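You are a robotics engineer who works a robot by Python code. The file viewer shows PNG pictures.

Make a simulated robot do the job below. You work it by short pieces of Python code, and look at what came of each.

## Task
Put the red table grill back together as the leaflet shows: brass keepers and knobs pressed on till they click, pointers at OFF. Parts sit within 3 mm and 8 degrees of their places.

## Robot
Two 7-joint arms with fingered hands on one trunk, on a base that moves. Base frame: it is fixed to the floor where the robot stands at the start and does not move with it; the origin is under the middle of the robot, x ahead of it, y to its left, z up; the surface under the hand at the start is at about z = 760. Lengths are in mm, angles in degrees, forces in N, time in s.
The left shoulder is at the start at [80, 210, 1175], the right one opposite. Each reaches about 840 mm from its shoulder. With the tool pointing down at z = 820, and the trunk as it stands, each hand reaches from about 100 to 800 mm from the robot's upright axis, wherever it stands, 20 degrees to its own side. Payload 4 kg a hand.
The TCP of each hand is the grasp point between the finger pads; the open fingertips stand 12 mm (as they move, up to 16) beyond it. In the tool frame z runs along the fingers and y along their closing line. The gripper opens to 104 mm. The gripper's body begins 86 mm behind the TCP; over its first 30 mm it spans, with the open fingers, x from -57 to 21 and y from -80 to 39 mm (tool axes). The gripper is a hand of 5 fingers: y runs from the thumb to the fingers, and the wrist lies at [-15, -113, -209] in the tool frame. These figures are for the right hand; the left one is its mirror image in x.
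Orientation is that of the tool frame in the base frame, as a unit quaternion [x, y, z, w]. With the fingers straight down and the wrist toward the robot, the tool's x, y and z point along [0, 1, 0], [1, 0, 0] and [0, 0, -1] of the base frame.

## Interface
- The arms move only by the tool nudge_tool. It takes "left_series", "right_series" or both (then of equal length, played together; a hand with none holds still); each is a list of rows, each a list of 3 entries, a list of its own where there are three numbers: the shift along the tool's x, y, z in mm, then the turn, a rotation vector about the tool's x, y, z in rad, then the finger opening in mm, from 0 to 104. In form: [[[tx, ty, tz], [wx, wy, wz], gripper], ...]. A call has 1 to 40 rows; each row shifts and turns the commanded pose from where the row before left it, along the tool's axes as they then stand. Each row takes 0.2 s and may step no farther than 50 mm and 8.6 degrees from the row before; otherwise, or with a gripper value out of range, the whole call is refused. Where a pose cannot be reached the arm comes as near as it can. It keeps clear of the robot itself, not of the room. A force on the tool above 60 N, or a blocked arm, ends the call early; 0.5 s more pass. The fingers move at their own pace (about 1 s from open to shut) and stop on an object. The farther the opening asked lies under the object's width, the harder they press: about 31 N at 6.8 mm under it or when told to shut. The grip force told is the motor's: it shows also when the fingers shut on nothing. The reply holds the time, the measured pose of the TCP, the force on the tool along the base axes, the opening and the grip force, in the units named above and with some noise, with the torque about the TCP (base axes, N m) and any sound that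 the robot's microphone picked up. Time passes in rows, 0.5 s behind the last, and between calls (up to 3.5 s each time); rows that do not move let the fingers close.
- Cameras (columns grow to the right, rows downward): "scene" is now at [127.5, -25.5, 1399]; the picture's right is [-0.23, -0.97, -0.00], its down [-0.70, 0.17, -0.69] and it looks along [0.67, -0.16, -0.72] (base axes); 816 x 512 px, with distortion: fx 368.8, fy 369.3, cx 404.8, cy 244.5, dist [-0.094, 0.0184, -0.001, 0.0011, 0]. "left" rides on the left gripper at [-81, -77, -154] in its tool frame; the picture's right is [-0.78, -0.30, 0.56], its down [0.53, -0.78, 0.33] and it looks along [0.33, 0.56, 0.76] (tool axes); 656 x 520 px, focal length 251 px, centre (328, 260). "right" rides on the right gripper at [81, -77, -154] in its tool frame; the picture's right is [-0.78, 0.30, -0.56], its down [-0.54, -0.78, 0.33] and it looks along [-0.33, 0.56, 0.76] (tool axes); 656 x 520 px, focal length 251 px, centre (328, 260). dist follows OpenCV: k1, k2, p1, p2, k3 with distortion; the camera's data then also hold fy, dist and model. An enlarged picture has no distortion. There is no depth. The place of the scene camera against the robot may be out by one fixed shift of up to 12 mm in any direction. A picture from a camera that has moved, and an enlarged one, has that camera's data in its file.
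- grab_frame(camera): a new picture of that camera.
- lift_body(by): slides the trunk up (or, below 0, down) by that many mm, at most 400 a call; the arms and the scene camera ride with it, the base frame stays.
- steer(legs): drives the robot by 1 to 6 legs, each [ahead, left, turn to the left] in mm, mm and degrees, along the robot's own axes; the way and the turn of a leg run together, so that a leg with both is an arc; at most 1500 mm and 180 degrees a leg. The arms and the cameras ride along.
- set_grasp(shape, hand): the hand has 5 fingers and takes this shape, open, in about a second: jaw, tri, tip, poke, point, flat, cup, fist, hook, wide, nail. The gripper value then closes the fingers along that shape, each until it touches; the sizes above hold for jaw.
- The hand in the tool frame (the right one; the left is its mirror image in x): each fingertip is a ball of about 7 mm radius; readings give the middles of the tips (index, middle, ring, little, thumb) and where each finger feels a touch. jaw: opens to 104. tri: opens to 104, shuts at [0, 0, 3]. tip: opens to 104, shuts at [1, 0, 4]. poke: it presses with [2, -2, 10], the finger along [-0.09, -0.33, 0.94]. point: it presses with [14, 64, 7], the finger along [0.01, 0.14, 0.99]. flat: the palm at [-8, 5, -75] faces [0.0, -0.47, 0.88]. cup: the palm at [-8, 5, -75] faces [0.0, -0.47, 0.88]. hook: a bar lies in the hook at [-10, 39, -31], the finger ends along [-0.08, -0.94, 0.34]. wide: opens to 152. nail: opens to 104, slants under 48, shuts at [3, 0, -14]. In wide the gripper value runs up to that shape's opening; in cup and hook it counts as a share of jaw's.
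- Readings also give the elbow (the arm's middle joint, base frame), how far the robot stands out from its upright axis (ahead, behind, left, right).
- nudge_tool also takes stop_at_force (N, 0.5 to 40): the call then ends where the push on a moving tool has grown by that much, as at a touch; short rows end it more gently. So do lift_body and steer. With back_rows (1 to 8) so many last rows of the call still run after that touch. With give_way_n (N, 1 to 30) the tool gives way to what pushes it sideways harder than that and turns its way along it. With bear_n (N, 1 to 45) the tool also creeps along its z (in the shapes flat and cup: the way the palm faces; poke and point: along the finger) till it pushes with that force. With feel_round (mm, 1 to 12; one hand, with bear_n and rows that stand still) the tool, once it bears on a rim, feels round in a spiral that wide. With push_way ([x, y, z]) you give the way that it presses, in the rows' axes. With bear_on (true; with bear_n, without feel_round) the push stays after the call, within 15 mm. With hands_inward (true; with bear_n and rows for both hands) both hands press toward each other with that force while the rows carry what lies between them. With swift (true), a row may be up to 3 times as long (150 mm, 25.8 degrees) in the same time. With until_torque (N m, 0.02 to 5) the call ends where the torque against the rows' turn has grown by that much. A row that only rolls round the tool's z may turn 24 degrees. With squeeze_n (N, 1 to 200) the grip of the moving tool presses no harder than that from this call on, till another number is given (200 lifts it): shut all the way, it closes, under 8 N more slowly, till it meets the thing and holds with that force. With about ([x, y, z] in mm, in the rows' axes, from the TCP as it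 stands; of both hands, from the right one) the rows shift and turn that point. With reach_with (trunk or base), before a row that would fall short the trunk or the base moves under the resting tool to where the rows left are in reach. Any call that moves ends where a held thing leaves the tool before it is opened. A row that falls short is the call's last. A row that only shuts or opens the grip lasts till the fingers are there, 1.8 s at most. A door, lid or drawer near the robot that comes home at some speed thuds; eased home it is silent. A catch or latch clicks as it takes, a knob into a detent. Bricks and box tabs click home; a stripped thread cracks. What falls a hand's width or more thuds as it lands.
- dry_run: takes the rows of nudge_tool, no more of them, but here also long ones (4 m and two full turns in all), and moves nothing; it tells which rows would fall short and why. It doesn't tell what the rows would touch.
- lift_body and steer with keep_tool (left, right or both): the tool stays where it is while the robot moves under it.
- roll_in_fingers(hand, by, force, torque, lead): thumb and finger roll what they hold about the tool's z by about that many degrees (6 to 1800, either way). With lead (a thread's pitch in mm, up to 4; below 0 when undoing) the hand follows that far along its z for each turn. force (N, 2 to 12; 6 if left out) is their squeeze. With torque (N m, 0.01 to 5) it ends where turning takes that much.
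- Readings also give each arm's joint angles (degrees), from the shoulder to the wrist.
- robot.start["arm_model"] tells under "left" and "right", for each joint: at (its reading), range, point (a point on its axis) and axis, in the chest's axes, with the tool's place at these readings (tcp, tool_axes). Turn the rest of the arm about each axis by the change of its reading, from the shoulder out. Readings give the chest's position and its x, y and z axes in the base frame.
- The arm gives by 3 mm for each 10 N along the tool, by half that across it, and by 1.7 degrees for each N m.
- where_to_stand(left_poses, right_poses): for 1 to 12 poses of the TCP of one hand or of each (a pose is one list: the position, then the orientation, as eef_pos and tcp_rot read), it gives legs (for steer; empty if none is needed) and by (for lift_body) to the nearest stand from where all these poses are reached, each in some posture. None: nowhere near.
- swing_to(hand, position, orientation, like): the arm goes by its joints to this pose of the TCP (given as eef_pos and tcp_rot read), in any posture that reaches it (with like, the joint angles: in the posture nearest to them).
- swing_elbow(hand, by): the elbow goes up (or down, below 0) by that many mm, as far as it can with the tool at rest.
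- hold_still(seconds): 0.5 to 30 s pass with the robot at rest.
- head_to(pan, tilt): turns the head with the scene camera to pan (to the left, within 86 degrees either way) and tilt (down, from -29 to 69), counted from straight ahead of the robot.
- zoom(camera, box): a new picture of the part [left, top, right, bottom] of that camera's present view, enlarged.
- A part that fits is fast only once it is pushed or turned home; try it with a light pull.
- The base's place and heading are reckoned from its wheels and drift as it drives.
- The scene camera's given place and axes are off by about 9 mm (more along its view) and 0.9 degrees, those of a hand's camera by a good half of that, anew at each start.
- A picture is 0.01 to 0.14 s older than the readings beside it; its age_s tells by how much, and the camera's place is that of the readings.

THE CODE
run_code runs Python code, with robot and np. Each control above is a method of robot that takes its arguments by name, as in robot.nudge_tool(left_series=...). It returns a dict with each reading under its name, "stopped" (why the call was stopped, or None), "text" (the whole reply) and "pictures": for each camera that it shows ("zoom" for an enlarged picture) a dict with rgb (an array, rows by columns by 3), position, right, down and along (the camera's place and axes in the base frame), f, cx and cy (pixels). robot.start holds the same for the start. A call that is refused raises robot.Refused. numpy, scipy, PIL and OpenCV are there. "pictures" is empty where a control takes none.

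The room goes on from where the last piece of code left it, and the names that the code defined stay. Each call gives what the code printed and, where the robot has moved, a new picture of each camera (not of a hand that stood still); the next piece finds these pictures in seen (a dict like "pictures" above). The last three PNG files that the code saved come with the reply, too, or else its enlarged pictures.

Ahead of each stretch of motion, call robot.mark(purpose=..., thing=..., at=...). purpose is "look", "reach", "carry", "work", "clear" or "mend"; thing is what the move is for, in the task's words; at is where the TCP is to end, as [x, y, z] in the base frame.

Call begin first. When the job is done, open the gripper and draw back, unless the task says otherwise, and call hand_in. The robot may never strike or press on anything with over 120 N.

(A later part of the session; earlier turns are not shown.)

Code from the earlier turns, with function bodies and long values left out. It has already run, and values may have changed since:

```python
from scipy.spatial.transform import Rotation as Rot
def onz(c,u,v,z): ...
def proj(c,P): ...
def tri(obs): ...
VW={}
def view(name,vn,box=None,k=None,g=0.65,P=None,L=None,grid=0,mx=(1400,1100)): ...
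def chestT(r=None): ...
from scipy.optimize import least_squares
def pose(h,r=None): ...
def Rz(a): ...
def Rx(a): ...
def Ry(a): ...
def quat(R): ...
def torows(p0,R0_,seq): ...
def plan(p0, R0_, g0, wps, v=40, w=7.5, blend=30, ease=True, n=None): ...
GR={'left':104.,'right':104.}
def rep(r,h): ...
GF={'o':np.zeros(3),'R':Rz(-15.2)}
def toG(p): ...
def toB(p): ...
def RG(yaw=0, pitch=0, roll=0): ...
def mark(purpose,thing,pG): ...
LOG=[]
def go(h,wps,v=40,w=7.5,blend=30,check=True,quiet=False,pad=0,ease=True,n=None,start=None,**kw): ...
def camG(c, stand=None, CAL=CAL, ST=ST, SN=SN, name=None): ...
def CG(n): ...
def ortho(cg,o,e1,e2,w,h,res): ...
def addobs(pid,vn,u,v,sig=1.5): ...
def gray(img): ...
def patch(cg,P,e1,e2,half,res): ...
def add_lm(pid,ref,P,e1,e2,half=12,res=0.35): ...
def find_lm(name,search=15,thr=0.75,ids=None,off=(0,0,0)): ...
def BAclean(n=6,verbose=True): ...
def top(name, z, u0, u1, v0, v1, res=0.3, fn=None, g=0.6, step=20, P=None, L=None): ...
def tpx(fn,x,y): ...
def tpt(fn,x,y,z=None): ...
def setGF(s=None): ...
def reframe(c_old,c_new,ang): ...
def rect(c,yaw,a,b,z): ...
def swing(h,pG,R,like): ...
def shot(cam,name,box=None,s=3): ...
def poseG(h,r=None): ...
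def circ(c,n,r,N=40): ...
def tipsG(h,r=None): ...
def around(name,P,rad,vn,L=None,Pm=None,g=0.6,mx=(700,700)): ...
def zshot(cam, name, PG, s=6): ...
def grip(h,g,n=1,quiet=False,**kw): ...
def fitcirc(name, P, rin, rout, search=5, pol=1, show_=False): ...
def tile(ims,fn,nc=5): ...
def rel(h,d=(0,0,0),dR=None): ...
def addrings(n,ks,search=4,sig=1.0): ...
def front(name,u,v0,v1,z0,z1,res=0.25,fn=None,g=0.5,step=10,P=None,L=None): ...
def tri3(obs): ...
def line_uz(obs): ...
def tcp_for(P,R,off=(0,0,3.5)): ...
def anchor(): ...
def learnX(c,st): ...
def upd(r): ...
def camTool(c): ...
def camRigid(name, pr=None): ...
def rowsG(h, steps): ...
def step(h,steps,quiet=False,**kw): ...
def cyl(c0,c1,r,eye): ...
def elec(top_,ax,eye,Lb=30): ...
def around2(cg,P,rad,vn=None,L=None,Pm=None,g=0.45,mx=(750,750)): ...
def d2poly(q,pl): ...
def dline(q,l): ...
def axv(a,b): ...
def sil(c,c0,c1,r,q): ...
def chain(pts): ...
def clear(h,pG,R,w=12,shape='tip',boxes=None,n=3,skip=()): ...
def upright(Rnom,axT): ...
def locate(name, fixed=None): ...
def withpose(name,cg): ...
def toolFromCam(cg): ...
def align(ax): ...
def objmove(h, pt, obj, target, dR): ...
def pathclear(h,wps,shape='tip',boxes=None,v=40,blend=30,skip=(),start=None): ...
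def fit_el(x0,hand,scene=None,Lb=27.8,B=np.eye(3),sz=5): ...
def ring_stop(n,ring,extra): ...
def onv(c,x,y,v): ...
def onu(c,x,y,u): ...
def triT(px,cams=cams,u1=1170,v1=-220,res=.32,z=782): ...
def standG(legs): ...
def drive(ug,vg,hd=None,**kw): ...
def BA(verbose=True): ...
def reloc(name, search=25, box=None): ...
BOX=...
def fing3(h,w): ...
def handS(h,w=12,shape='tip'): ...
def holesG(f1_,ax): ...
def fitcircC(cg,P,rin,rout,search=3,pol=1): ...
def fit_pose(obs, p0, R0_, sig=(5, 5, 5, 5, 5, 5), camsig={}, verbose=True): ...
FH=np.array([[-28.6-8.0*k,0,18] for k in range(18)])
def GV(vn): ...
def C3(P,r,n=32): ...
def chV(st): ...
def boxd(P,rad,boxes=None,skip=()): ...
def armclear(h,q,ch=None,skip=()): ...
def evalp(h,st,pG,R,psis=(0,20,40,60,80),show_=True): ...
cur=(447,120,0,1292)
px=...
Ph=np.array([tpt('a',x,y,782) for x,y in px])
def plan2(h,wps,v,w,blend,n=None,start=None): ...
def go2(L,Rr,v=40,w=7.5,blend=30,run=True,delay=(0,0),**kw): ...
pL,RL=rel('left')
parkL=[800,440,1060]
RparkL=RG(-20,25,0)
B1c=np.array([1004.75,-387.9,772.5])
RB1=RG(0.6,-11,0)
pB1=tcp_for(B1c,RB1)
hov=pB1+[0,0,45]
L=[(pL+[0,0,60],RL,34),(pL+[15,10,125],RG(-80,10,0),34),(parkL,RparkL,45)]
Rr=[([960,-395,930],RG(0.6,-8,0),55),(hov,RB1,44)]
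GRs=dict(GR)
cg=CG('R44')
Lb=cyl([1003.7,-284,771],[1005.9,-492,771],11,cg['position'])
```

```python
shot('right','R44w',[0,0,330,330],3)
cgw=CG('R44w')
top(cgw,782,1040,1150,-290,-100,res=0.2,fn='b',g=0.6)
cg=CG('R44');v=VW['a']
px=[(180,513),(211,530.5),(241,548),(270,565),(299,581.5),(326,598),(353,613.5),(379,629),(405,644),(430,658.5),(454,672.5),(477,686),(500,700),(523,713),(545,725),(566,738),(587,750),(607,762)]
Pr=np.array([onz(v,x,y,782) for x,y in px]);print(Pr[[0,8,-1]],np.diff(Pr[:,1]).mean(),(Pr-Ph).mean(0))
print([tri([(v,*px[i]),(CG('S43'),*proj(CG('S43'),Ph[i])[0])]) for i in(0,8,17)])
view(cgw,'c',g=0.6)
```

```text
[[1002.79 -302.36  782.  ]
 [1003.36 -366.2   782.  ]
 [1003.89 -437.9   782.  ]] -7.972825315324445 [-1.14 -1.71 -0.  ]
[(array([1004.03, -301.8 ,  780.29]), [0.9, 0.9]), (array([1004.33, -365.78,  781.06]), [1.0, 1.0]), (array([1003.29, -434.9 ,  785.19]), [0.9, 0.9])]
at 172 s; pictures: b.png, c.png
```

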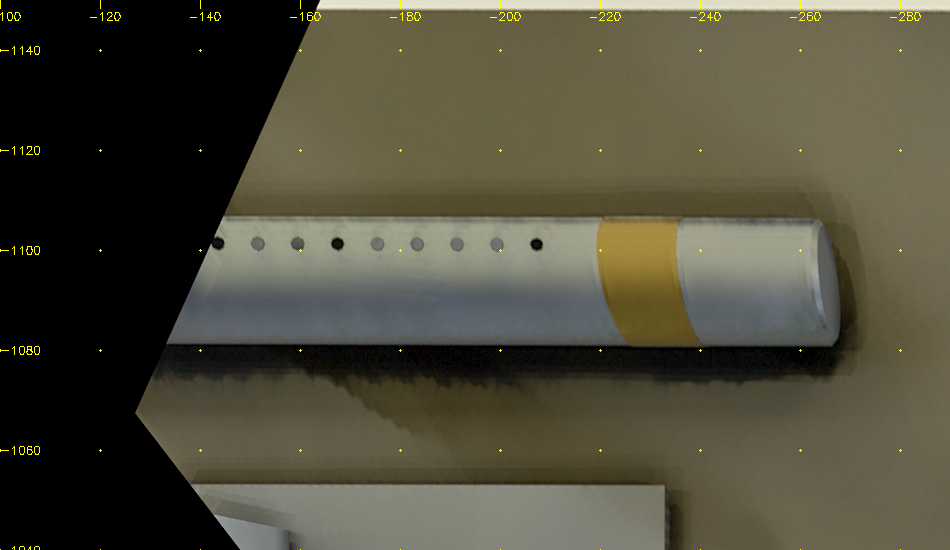

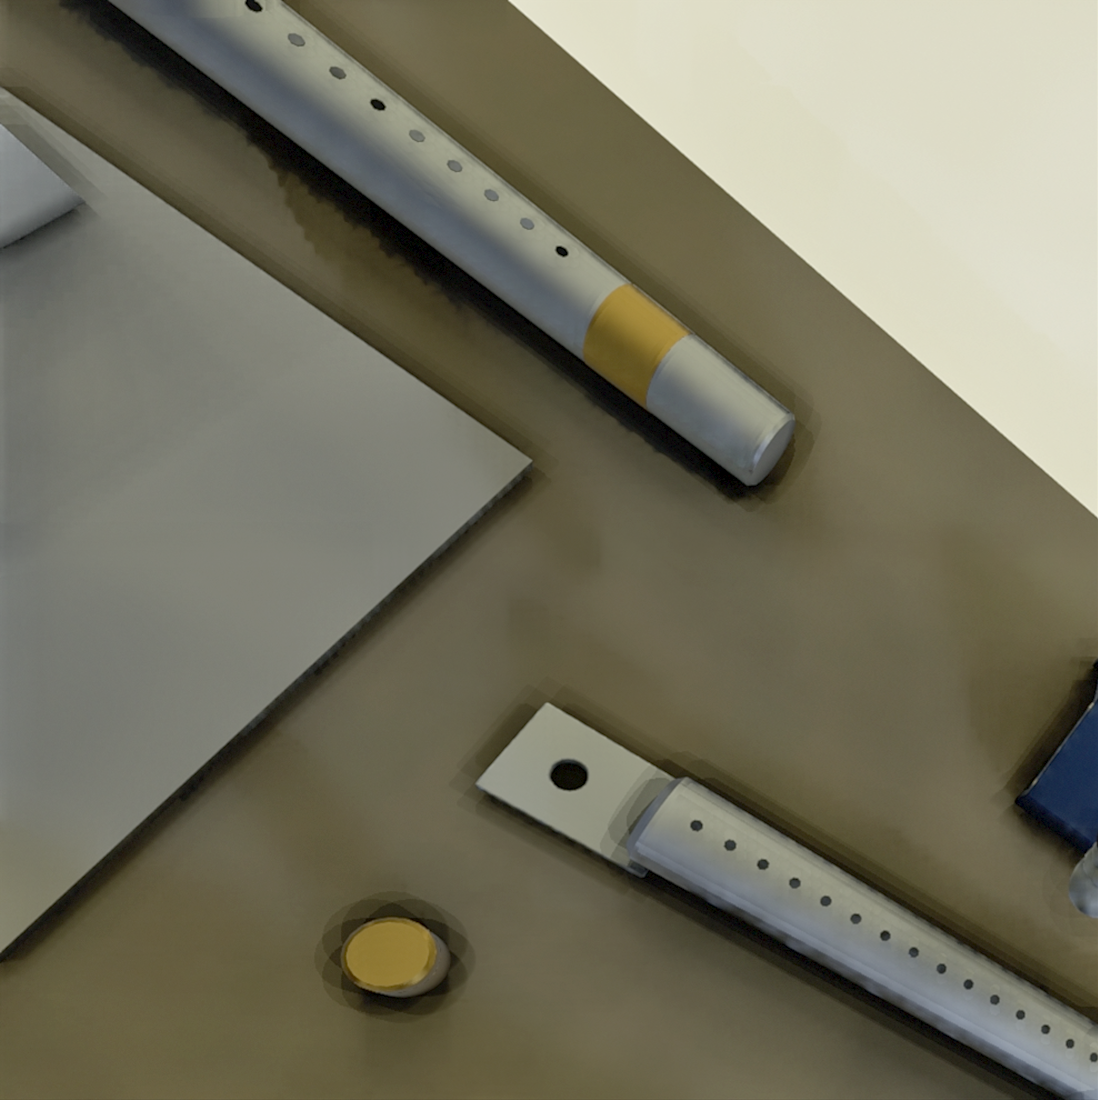

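```python
B1c=np.array([1004.0,-388.5,773.3]);pB1=tcp_for(B1c,RB1)
r=go('right',[(pB1,RB1,37)],v=22)
print(tipsG('right'))
r=grip('right',0,squeeze_n=16)
print(tipsG('right'))
```

```text
right t 173.6 stop: None | tcp [1002.15 -388.23  776.7 ] F [-0.2, -0.6, 1.0] T [0.0, -0.02, 0.01] w 36.2 gf 0.1 elbow [ 685.04 -260.42 1099.9 ] q [44.3, 53.7, -41.4, 18.1, 53.6, -47.0, -42.3]
   extra {'right_touch': [[7.6, 25.7, 12.3], [-12.7, 23.8, 12.4], None, None, None], "right joints allow a turn about the tool's z of": [80.0, -10.0]}
[[1026.33 -380.54  767.28]
 [1026.85 -396.64  768.24]
 [1006.22 -412.73  833.23]
 [1006.84 -424.62  839.05]
 [ 975.55 -389.05  778.73]]
right t 175.1 stop: None | tcp [1002.48 -388.77  775.4 ] F [0.0, -0.5, -0.9] T [-0.03, -0.03, 0.01] w 15.8 gf 16.3 elbow [ 685.04 -260.42 1099.9 ] q [44.3, 53.7, -41.4, 18.1, 53.6, -47.0, -42.3]
   extra {'left_mean force': [-0.12, 0.04, -0.08], 'right_mean force': [0.49, 0.02, 0.68], 'right_touch': [[9.4, 11.6, 4.5], [-8.9, 10.9, 3.7], None, None, [0.3, -11.2, 3.2]], "right joints allow a turn about the tool's z of": [80.0, -10.0]}
   tips [[10.1, 14.9, 3.9], [-9.6, 16.5, 3.9], [-24.9, -7.0, -60.0], [-35.3, -7.0, -66.6], [-0.2, -15.9, 3.3]]
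[[1016.28 -378.56  768.71]
 [1018.01 -398.25  768.43]
 [1007.29 -413.56  835.66]
 [1008.64 -423.94  842.15]
 [ 986.25 -389.1   775.2 ]]
at 175 s; pictures: scene, right
```

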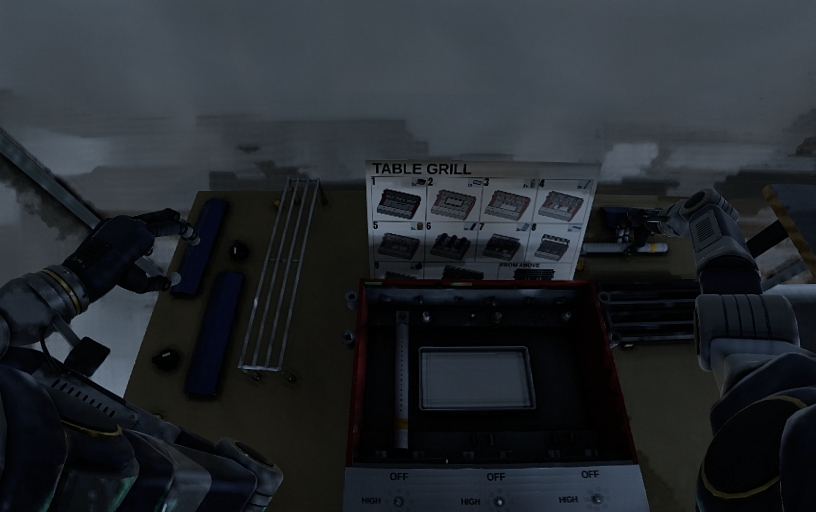

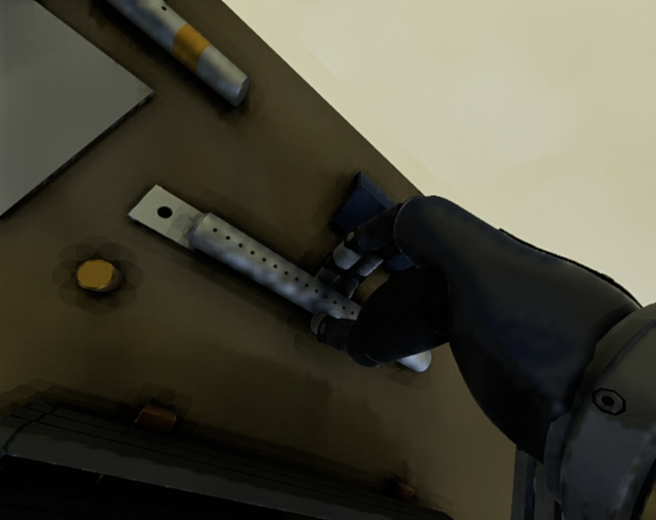

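```python
def heldS(h,PG,r):
    p,R=poseG(h);return np.c_[(np.array(PG,float)-p)@R,np.full(len(PG),r)]
def pathheld(h,wps,S,v=40,blend=30,skip=(),start=None):
    p,R=start or pose(h);W=[(toB(a[0]),a[1],a[2]) for a in wps];seq=plan(p,R,GR[h],W,v/3,2.5,blend)
    return min([(boxd(toG(pp)+S[:,:3]@(GF['R'].T@RR).T,S[:,3],skip=skip),toG(pp).round().tolist()) for pp,RR,g in seq])
BOX['grates']=([778,-553,760],[905,-283,799]);BOX['bur130']=([583,119,840],[815,141,863])
t=np.linspace(0,1,23)[:,None]
SB=heldS('right',np.array([1001.5,-270,771])+t*np.array([2,-212,0]),11)
mark('carry','burner',[687,0,856])
r=upd(robot.lift_body(by=135));rep(r,'right');print(toG(chestT()[0]))
Rp=RG(-90,-11,0)
W=[([860,-385,962],RG(-25,-11,0),0),([705,-240,968],RG(-82,-11,0),0),([687,-130,950],Rp,0),([687,-20,910],Rp,0),([687,0,885],Rp,0)]
print(pathheld('right',W,SB),pathclear('right',W,'tri'))
print(robot.dry_run(right_series=plan2('right',W,40,7.5,30))['text'])
```

```text
right t 177.3 stop: None | tcp [1002.48 -388.77  909.9 ] F [-0.4, 1.4, -1.7] T [0.0, 0.01, 0.03] w 15.2 gf 16.0 elbow [ 682.2  -266.89 1238.8 ] q [44.7, 53.8, -43.9, 18.4, 55.5, -46.8, -41.9]
   extra {'right_touch': [[8.9, 10.1, 5.3], [-8.6, 10.0, 4.4], None, None, [1.0, -10.7, 4.6]]}
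[ 449.32  118.78 1426.2 ]
((6.9, 'brk0_-1'), [687.0, -9.0, 896.0]) ((19.7, 'wallR', [-11.0, 11.0, 4.0]), [695.0, -180.0, 958.0])
every row is in reach
right fingertips at the last pose, as now bent (base frame): [[664.0, -284.0, 880.0], [647.0, -280.0, 880.0], [633.0, -270.0, 953.0], [621.0, -268.0, 957.0], [663.0, -253.0, 887.0]]
at 177 s; pictures: scene, right, left
```

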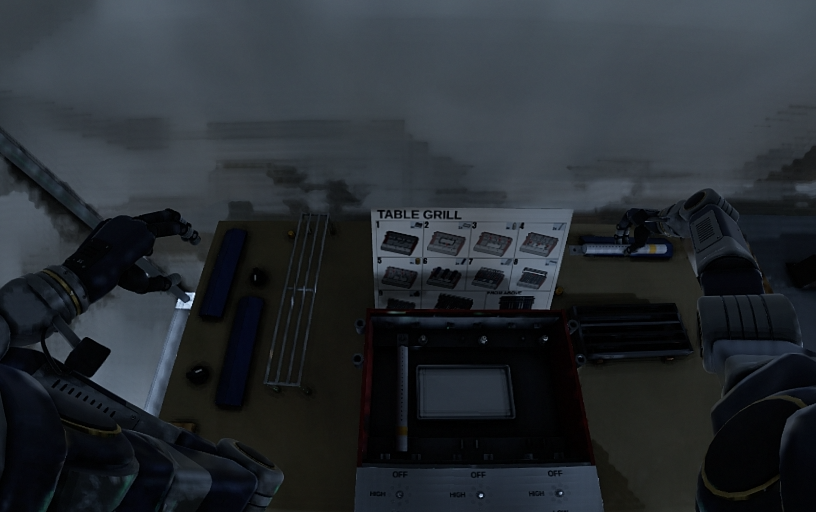

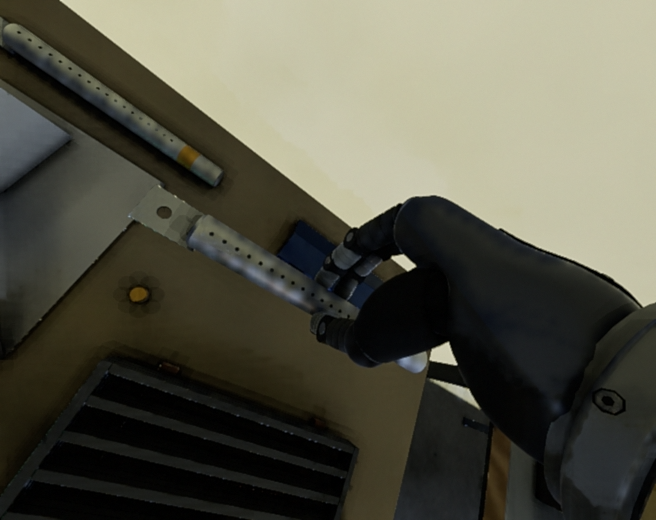

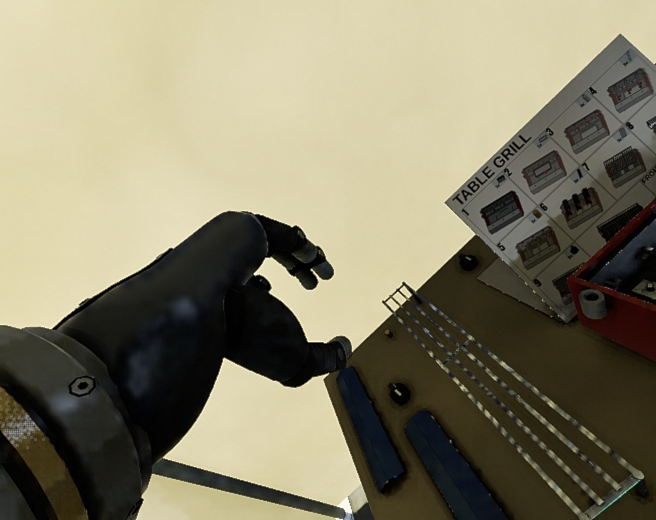

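```python
pR,RR_=poseG('right');Rb0=Rz(90.6);hole0=np.array([1001.3,-272.6,764+134.5])
objT=(RR_.T@(hole0-pR),RR_.T@Rb0)
W=[([860,-385,962],RG(-25,-11,0),0),([705,-240,968],RG(-82,-11,0),0),([686,-130,952],Rp,0),([686,-5,918],Rp,0),([686,0,890],Rp,0)]
print(pathheld('right',W,SB))
r=go('right',W,v=42)
pR,RR_=poseG('right');pb=pR+RR_@objT[0];Rbur=RR_@objT[1];print(pb,Rot.from_matrix(Rbur).as_euler('ZYX',degrees=True))
shot('right','R45',[100,160,460,400],4);zshot('scene','S45',np.array([[570,40,860],[830,-40,900],[570,-40,860],[830,40,900]]),6)
M=np.vstack([[0,0,0],FH,[12.3,12,0],[12.3,-12,0]])
view(CG('R45'),'a',P=pb+M@Rbur.T,g=0.5);view(CG('S45'),'b',P=pb+M@Rbur.T,g=0.45)
```

```text
((12.7, 'back'), [686.0, -20.0, 919.0])
right t 179.1 stop: stopped in row 8 (right hand): the held thing left the tool; the commanded pose is now the measured one | tcp [ 838.44 -363.4   966.  ] F [0.2, -0.6, 0.2] T [0.03, 0.03, -0.03] w 0.0 gf 0.3 elbow [ 515.78 -176.7  1136.7 ] q [85.4, 18.8, -52.4, 85.4, 14.6, -70.7, 0.9]
   extra {"right joints allow a turn about the tool's z of": [140.0, -120.0], 'heard': 'thud', 'stopped in row 8 (right hand)': 'the held thing left the tool; the commanded pose is now the measured one'}
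[ 903.08 -266.85  954.74] [56.23 -0.07 -0.2 ]
at 181 s; pictures: scene, right, a.png, b.png
```

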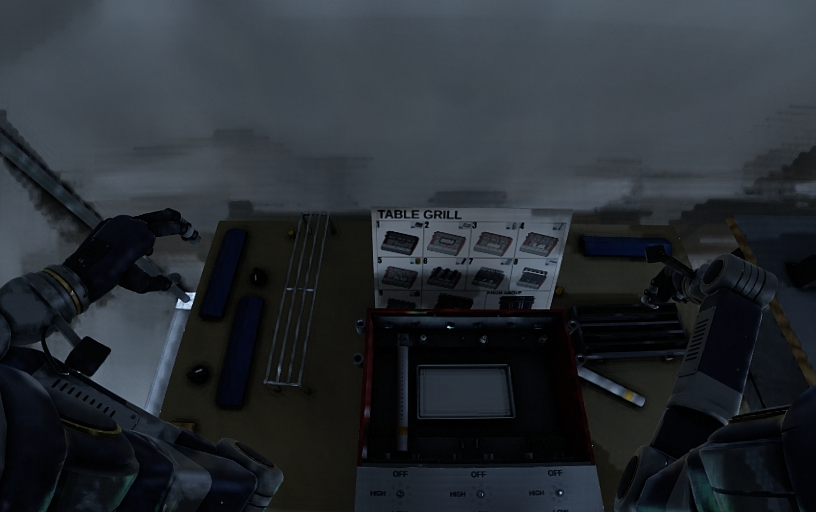

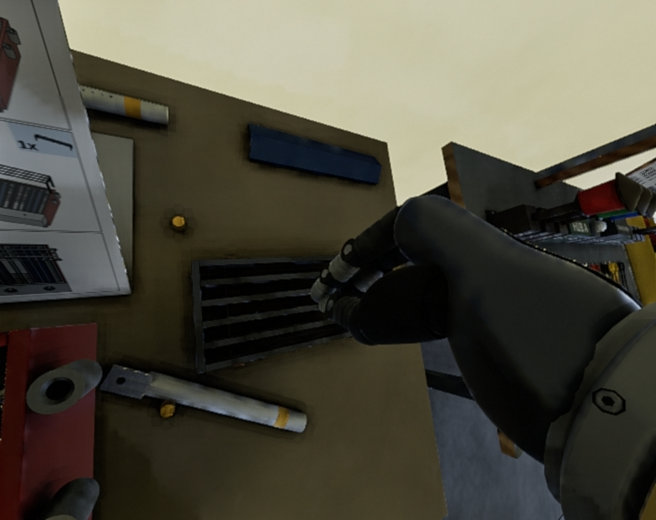

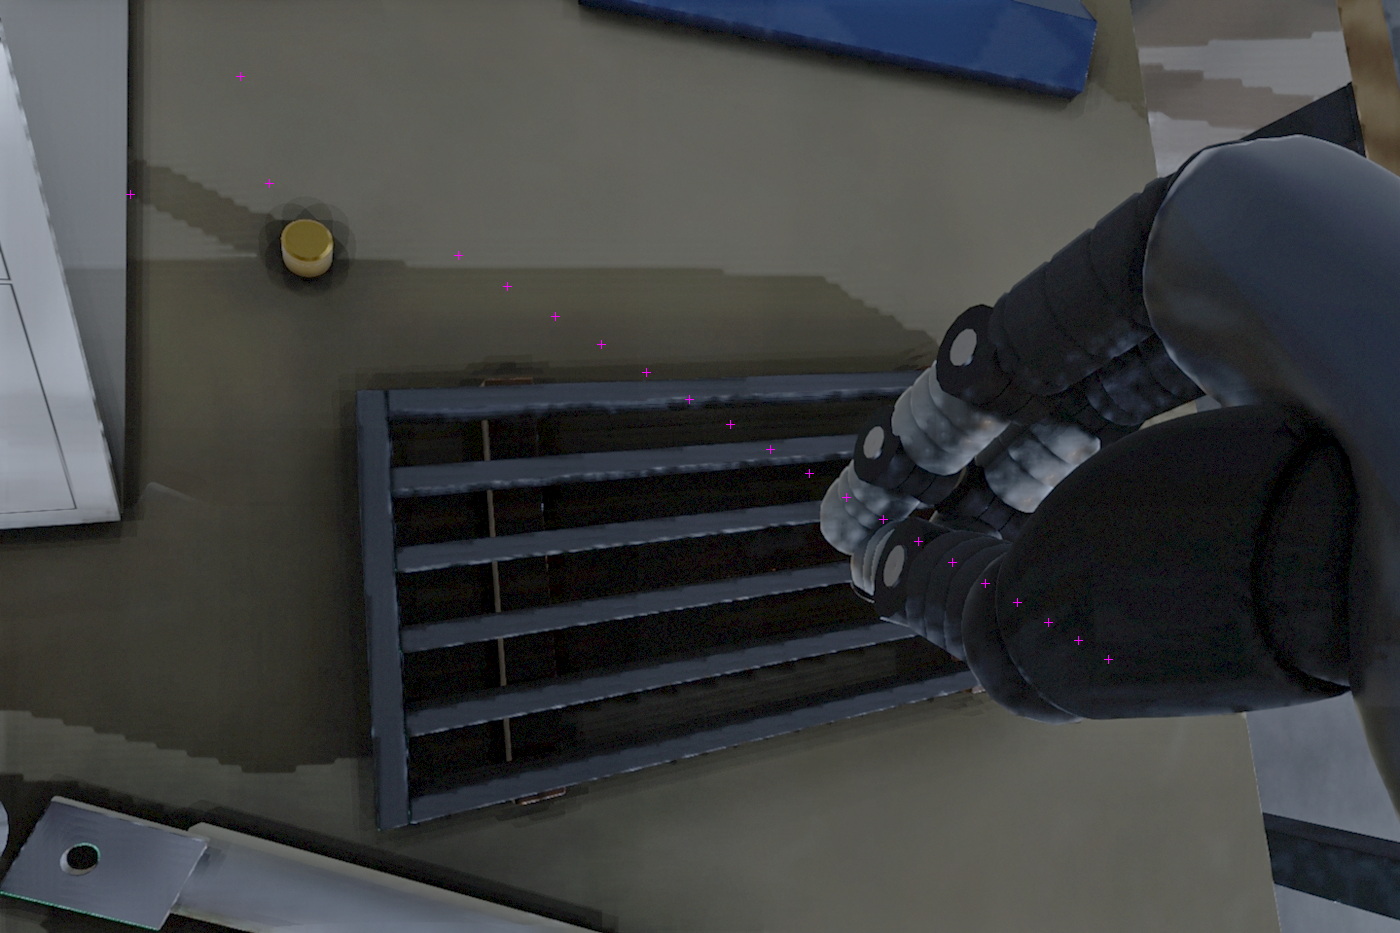

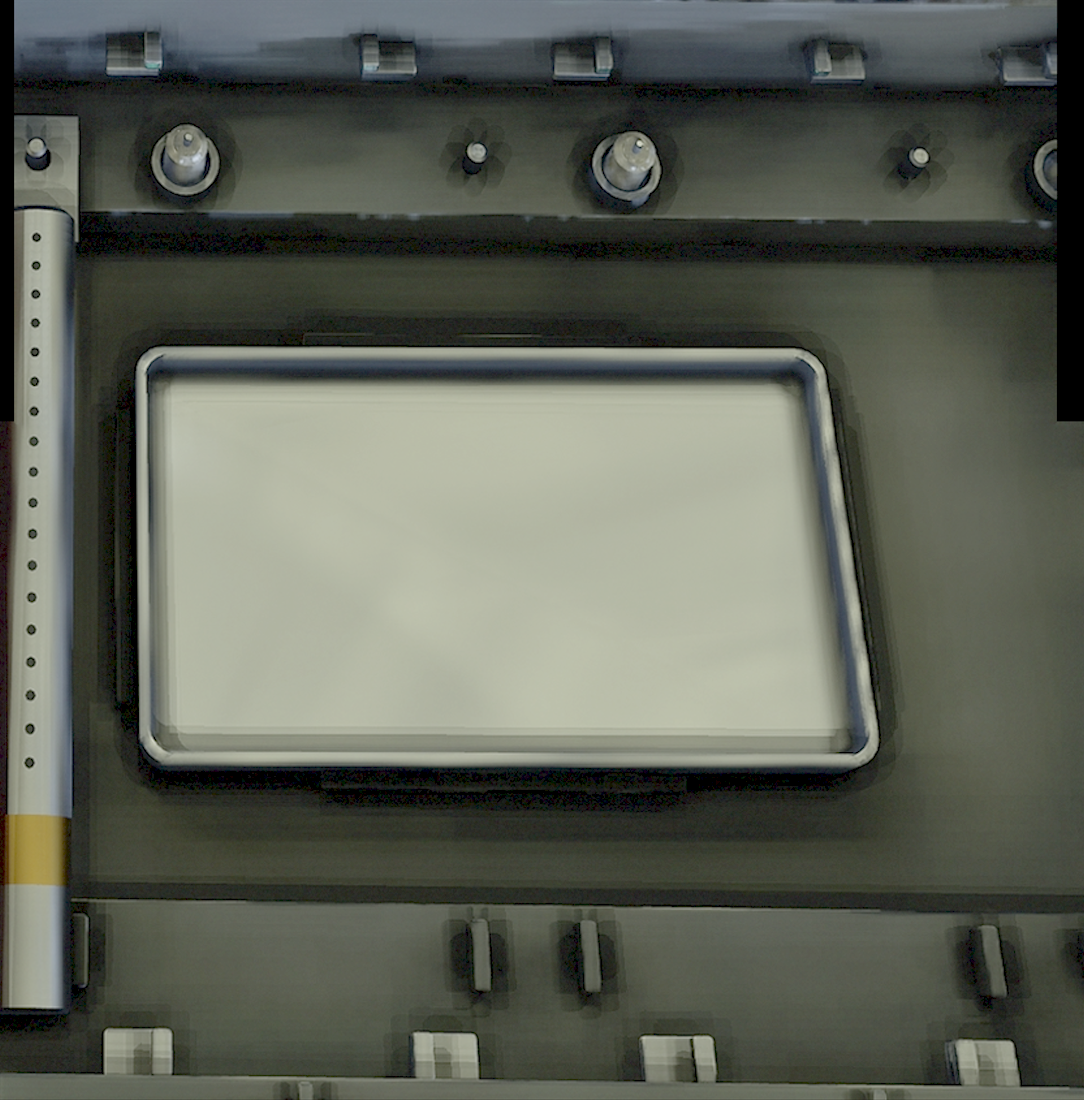

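```python
shot('right','R46',[60,220,400,470],5)
zshot('scene','S46',np.array([[660,-190,760],[920,-570,800],[660,-570,760],[920,-190,800]]),6)
view(CG('R46'),'a',g=0.5)
view(CG('S46'),'b',g=0.5)
o1=top(CG('R46'),771,660,830,-460,-190,res=0.2,g=0.5,fn='c')
```

```text
at 181 s; pictures: a.png, b.png, c.png
```

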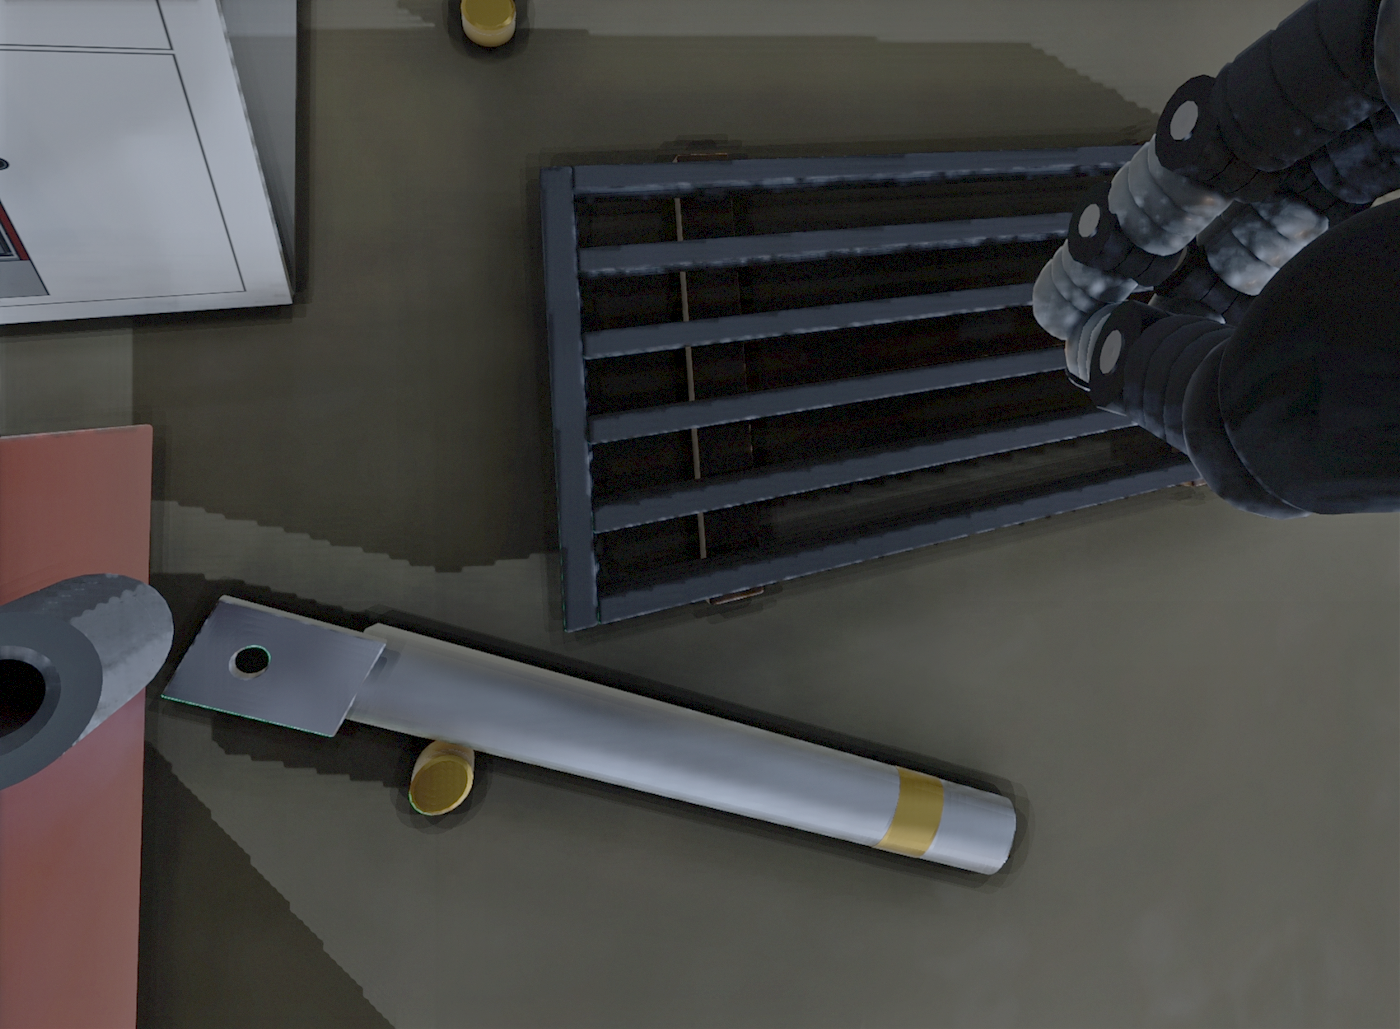

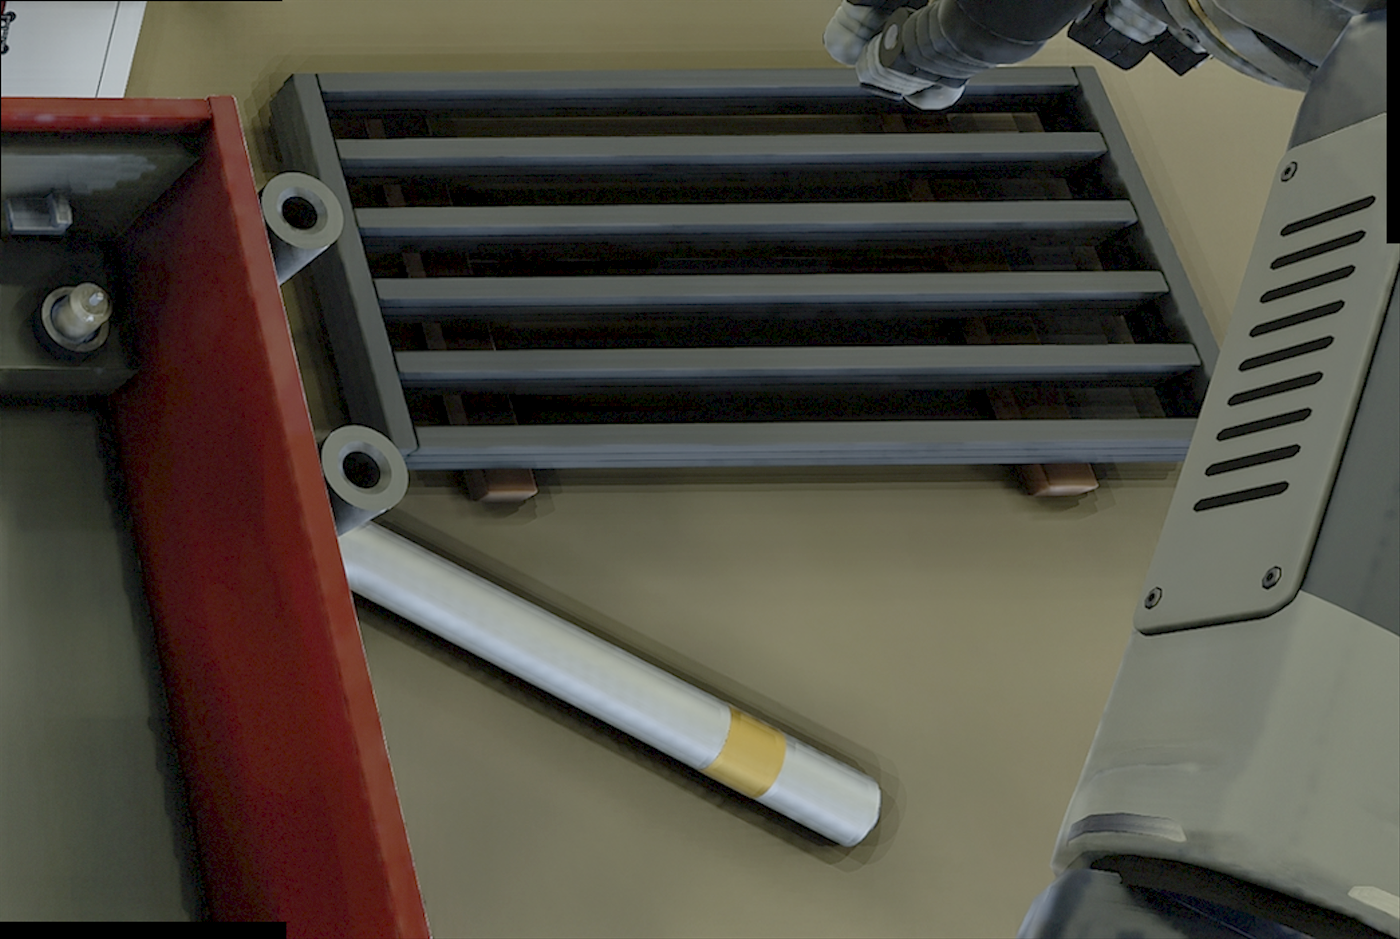

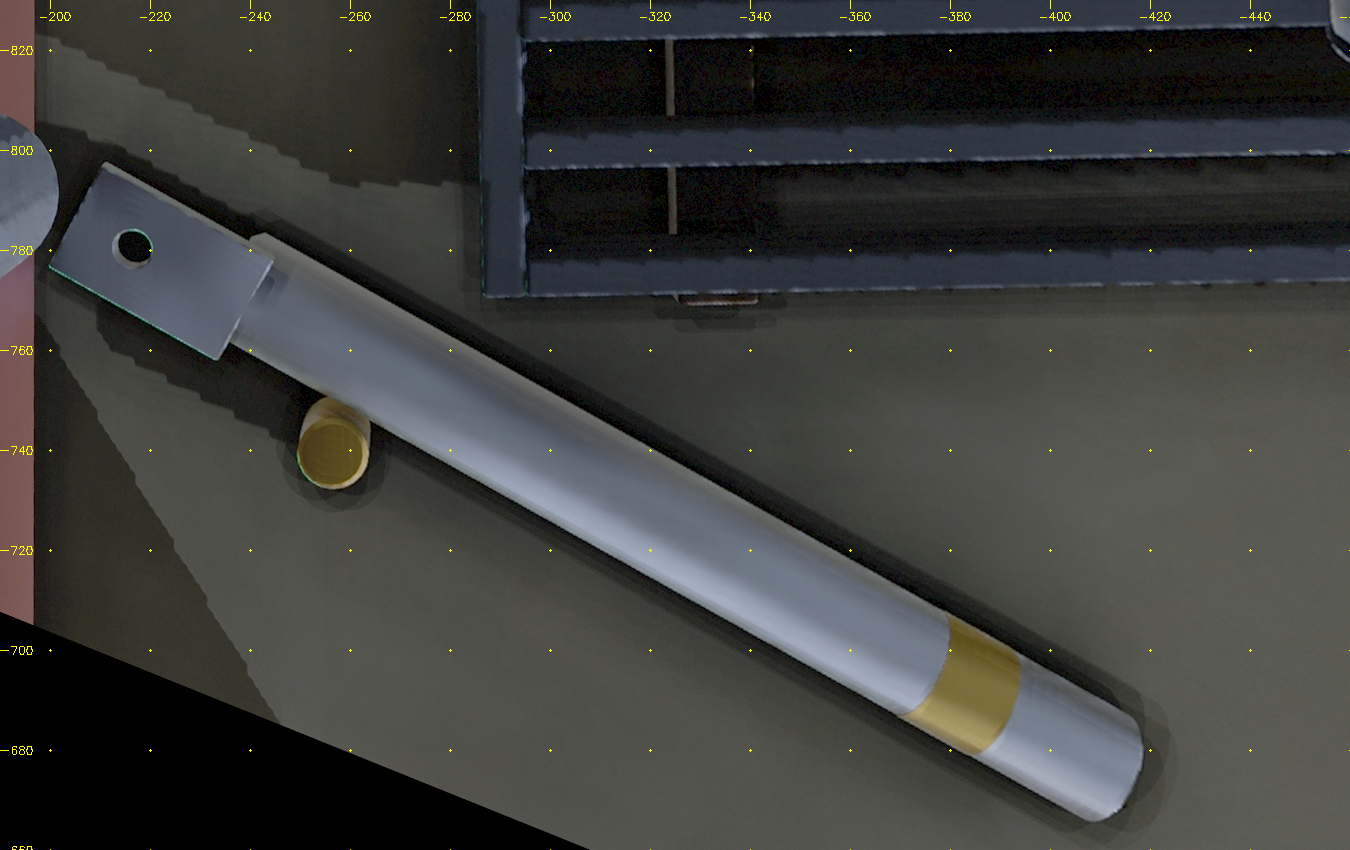

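```python
va=VW['a'];vb=VW['b']
def burR(hd,tau): return Rz(hd)@Rx(tau)
def f(x):
    R=burR(x[2],x[3]);ax=np.array([x[0],x[1],771.0]);T=lambda m: ax+(np.array(m,float)-[0,0,7])@R.T
    Ps=T([[12.3,12,-4],[-x[4],12,-4],[-x[4],-12,-4],[12.3,-12,-4],[0,0,-4]])
    e=list((proj(va,Ps)-np.array([(222,600),(385,643),(332,736),(162,695),(249,662)])).ravel())
    for c,pts in((va,[(500,656),(900,765),(500,760),(870,846)]),(vb,[(420,541),(730,705),(400,617),(700,768)])):
        L=cyl(T([-20,0,7]),T([-220,0,7]),11,c['position'])[2:]
        for q in pts: e.append(min([dline(np.array(q,float),proj(c,l)) for l in L],key=abs))
    return e
for t0 in(160,200):
    s=least_squares(f,[782,-222,61,t0,26]);print(s.x.round(2),np.round(s.fun,1))
xb=s.x
Rf=burR(xb[2],xb[3]);axf=np.array([xb[0],xb[1],771.]);print('n',Rf[:,2])
for sg in(120,130,140):
  for roll in(0,6,10):
    R=RG(xb[2]-90,0,roll);p=tcp_for(axf-sg*Rf[:,0]+[0,0,-2.5],R);print(sg,roll,p.round(1),clear('right',p,R,38,'tri',skip=('table',),n=2))
```

```text
[ 784.07 -219.17   60.93  168.47   24.81] [-0.6 -1.3 -0.1 -0.2 -0.1  1.   0.1  2.3  0.3 -0.1 -0.1  1.1 -5.1 -2.   4.7 -0.  -1.7  2.7]
[ 784.07 -219.17   60.93  168.47   24.81] [-0.6 -1.3 -0.1 -0.2 -0.1  1.   0.1  2.3  0.3 -0.1 -0.1  1.1 -5.1 -2.   4.7 -0.  -1.7  2.7]
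n [ 0.17 -0.1  -0.98]
120 0 [ 725.8 -324.   772. ] [(-9.5, 'wallR', [85.0, -84.0, -163.0]), (6.7, 'grates', [9.0, 37.0, -30.0])]
120 6 [ 725.6 -324.4  772. ] [(7.3, 'wallR', [85.0, -84.0, -163.0]), (8.6, 'grates', [9.0, 37.0, -30.0])]
120 10 [ 725.5 -324.6  771.9] [(9.8, 'grates', [9.0, 37.0, -30.0]), (18.6, 'wallR', [85.0, -84.0, -163.0])]
130 0 [ 720.9 -332.8  772. ] [(-3.0, 'wallR', [87.0, -87.0, -168.0]), (11.5, 'grates', [9.0, 37.0, -30.0])]
130 6 [ 720.7 -333.1  772. ] [(13.3, 'grates', [9.0, 37.0, -30.0]), (14.4, 'wallR', [87.0, -87.0, -168.0])]
130 10 [ 720.6 -333.3  771.9] [(14.6, 'grates', [9.0, 37.0, -30.0]), (25.9, 'wallR', [87.0, -87.0, -168.0])]
140 0 [ 716.  -341.5  772. ] [(3.7, 'wallR', [89.0, -90.0, -172.0]), (16.3, 'grates', [9.0, 37.0, -30.0])]
140 6 [ 715.9 -341.8  772. ] [(18.1, 'grates', [9.0, 37.0, -30.0]), (21.5, 'wallR', [89.0, -90.0, -172.0])]
140 10 [ 715.7 -342.1  771.9] [(19.3, 'grates', [9.0, 37.0, -30.0]), (33.3, 'wallR', [89.0, -90.0, -172.0])]
at 181 s; pictures: none, as the robot has not moved
```

```python
Q=GF['R'].T
RpickR=RG(xb[2]-90,0,6);pPick=tcp_for(axf-130*Rf[:,0]+[0,0,-2.7],RpickR)
Cf=axf-105*Rf[:,0]
gR=(Rf.T@(pPick-Cf),Rf.T@Q@RpickR)       # right tool in the burner's frame (origin: axis, 105 from the hole)
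def gLf(pit,s=80,depth=-1.0):
    R=Q@RG(-90,pit,0);return (np.array([105-s,0,0])-R[:,2]*depth,R)
def tp(C,Rw,g): return np.array(C)+Rw@g[0],GF['R']@Rw@g[1]
import time;t0=time.time()
res=[]
for beta in(45,90,120):
  for gam_ in(0,20):
    for pit in(-15,):
      for C in([800,120,1180],):
        # base: a=+u, n=-v (left hand comes from +v), then turned so the wrists line up along v
        Rw=Ry(-beta)@Rx(90-28-pit+gam_)@Rx(0)
        Rw=Ry(-beta)@Rx(-(62-pit)+gam_)
        gL=gLf(pit);pl,Rl=tp(C,Rw,gL);pr,Rr_=tp(C,Rw,gR)
        wl=pl+Q@Rl@np.array([15,-113,-209]);wr=pr+Q@Rr_@np.array([-15,-113,-209])
        print('beta',beta,'gam',gam_,'wl',wl.round(),'wr',wr.round())
        print(' L');evalp('left',None,pl,Rl,(0,40));print(' R');evalp('right',None,pr,Rr_,(0,40))
print(time.time()-t0)
```

```text
beta 45 gam 0 wl [ 830.  357. 1207.] wr [ 744. -115. 1148.]
 L
   psi 0 q [   6.    7.   -0.   95.   99. -100. -122.] err 0.0 margin 15(j6) arm (180.5, 'front') E [ 541.  332. 1127.]
   psi 40 q [  71.   31.  -92.   95.  127.  -73. -134.] err 0.0 margin 36(j1) arm (255.7, 'leaf26') E [ 560.  485. 1171.]
 R
   psi 0 q [  7. -12.  -0. 100.  85. -84.  46.] err 0.0 margin 31(j6) arm (150.9, 'stem-130') E [ 445.  -80. 1138.]
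   psi 40 q [-77. -30.  54. 100. 113. -54.  41.] err 0.0 margin 30(j1) arm (181.9, 'wallR') E [ 471. -240. 1173.]
beta 45 gam 20 wl [ 772.  343. 1264.] wr [ 802. -107. 1090.]
 L
   psi 0 q [  -2.   -0.    5.  114.   81.  -89. -112.] err 0.0 margin 26(j6) arm (179.6, 'front') E [ 505.  329. 1127.]
   psi 40 q [ -97.  -33.   78.  114.  104.  -55. -113.] err 0.0 margin 10(j1) arm (304.4, 'sock738_1') E [ 530.  499. 1178.]
 R
   psi 0 q [ 10.  -0.  -7.  79.  97. -97.  39.] err 0.0 margin 18(j6) arm (119.6, 'back2') E [ 504.  -88. 1127.]
   psi 40 q [-102.  -25.   74.   79.  130.  -74.   29.] err 0.0 margin 5(j1) arm (119.6, 'back2') E [ 533. -223. 1158.]
beta 90 gam 0 wl [ 802.  357. 1220.] wr [ 783. -115. 1118.]
 L
   psi 0 q [   7.    2.   -1.  102.   94. -104. -165.] err 0.0 margin 7(j7) arm (179.2, 'front') E [ 518.  330. 1127.]
   psi 40 q [  80.   30.  -97.  103.  117.  -76. -172.] err 2.7 margin 0(j7) arm (277.1, 'sock738_1') E [ 535.  482. 1168.]
 R
   psi 0 q [  6.  -4.  -0.  88.  96. -84.  -3.] err 0.0 margin 31(j6) arm (138.1, 'stem-130') E [ 484.  -86. 1130.]
   psi 40 q [-91. -27.  67.  88. 129. -58. -14.] err 0.0 margin 16(j1) arm (150.5, 'back2') E [ 509. -232. 1163.]
beta 90 gam 20 wl [ 721.  343. 1220.] wr [ 865. -107. 1118.]
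 L
   psi 0 q [   4.  -15.    0.  116.   89.  -83. -169.] err 0.0 margin 3(j7) arm (194.2, 'front') E [ 431.  324. 1142.]
   psi 40 q [ 107.   32. -127.  117.  110.  -52. -172.] err 4.7 margin 0(j1) arm (274.7, 'sock738_1') E [ 463.  488. 1180.]
 R
   psi 0 q [   2.   11.    0.   73.   94. -101.   -2.] err 0.0 margin 14(j6) arm (128.9, 'leaf25') E [ 564.  -92. 1129.]
   psi 40 q [ 55.  29. -83.  73. 127. -79. -10.] err 0.0 margin 36(j6) arm (128.9, 'leaf25') E [ 588. -218. 1163.]
beta 120 gam 0 wl [ 782.  357. 1216.] wr [ 816. -115. 1118.]
 L
   psi 0 q [   5.   -2.    1.  105.   89. -104.  163.] err 0.0 margin 9(j7) arm (179.2, 'front') E [ 496.  327. 1128.]
   psi 40 q [  87.   31. -106.  105.  114.  -73.  157.] err 0.0 margin 15(j7) arm (271.7, 'sock808_1') E [ 516.  491. 1173.]
 R
   psi 0 q [  4.   2.   1.  82. 101. -88. -32.] err 0.0 margin 27(j6) arm (135.6, 'stem-130') E [ 517.  -89. 1127.]
   psi 40 q [  75.   27. -100.   82.  135.  -64.  -45.] err 0.0 margin 29(j5) arm (144.4, 'back2') E [ 541. -228. 1161.]
beta 120 gam 20 wl [ 712.  343. 1175.] wr [ 887. -107. 1159.]
 L
   psi 0 q [ -42.  -16.   36.  124.   84.  -73. -172.] err 88.1 margin 0(j7) arm (228.7, 'front') E [ 447.  388. 1143.]
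   psi 40 q [ 102.   35. -129.  127.   87.  -42. -172.] err 84.0 margin 0(j7) arm (305.1, 'sock738_1') E [ 475.  504. 1188.]
 R
   psi 0 q [   2.   16.    0.   75.   91. -102.  -25.] err 0.0 margin 13(j6) arm (137.4, 'leaf26') E [ 588.  -93. 1133.]
   psi 40 q [ 50.  32. -76.  75. 123. -79. -32.] err 0.0 margin 36(j6) arm (137.4, 'leaf26') E [ 609. -222. 1171.]
4.756347894668579
at 181 s; pictures: none, as the robot has not moved
```

```python
GR['right']=0
mark('mend','burner',pPick)
W=[(pPick+[8,-12,95],RpickR,40),(pPick+[0,0,32],RpickR,40)]
print(pathclear('right',W,'tri'))
r=go('right',W,v=38)
shot('right','R47',[100,160,460,400],4)
cg=camRigid('R47');cg=withpose('R47',cg)
Lb=cyl(axf-20*Rf[:,0],axf-220*Rf[:,0],11,cg['position'])
view(cg,'a',g=0.5,L=Lb,P=axf+(np.array([[12.3,12,-4],[-24.8,12,-4],[-24.8,-12,-4],[12.3,-12,-4],[0,0,-4]])-[0,0,7])@Rf.T)
print(tipsG('right'))
```

```text
((20.6, 'grates', [9.0, 30.0, -4.0]), [721.0, -333.0, 804.0])
right t 182.8 stop: None | tcp [ 719.95 -330.61  804.6 ] F [-0.5, 0.9, 0.7] T [-0.01, 0.0, -0.02] w 41.0 gf 0.1 elbow [ 523.24  -44.47 1129.  ] q [89.4, -5.3, -16.3, 68.1, 40.0, -45.7, -66.7]
   extra {"right joints allow a turn about the tool's z of": [190.0, -130.0]}
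[[ 747.73 -335.87  802.3 ]
 [ 740.64 -350.35  800.49]
 [ 699.55 -353.84  856.38]
 [ 692.47 -363.79  862.73]
 [ 695.45 -317.89  801.63]]
at 183 s; pictures: scene, right, a.png
```

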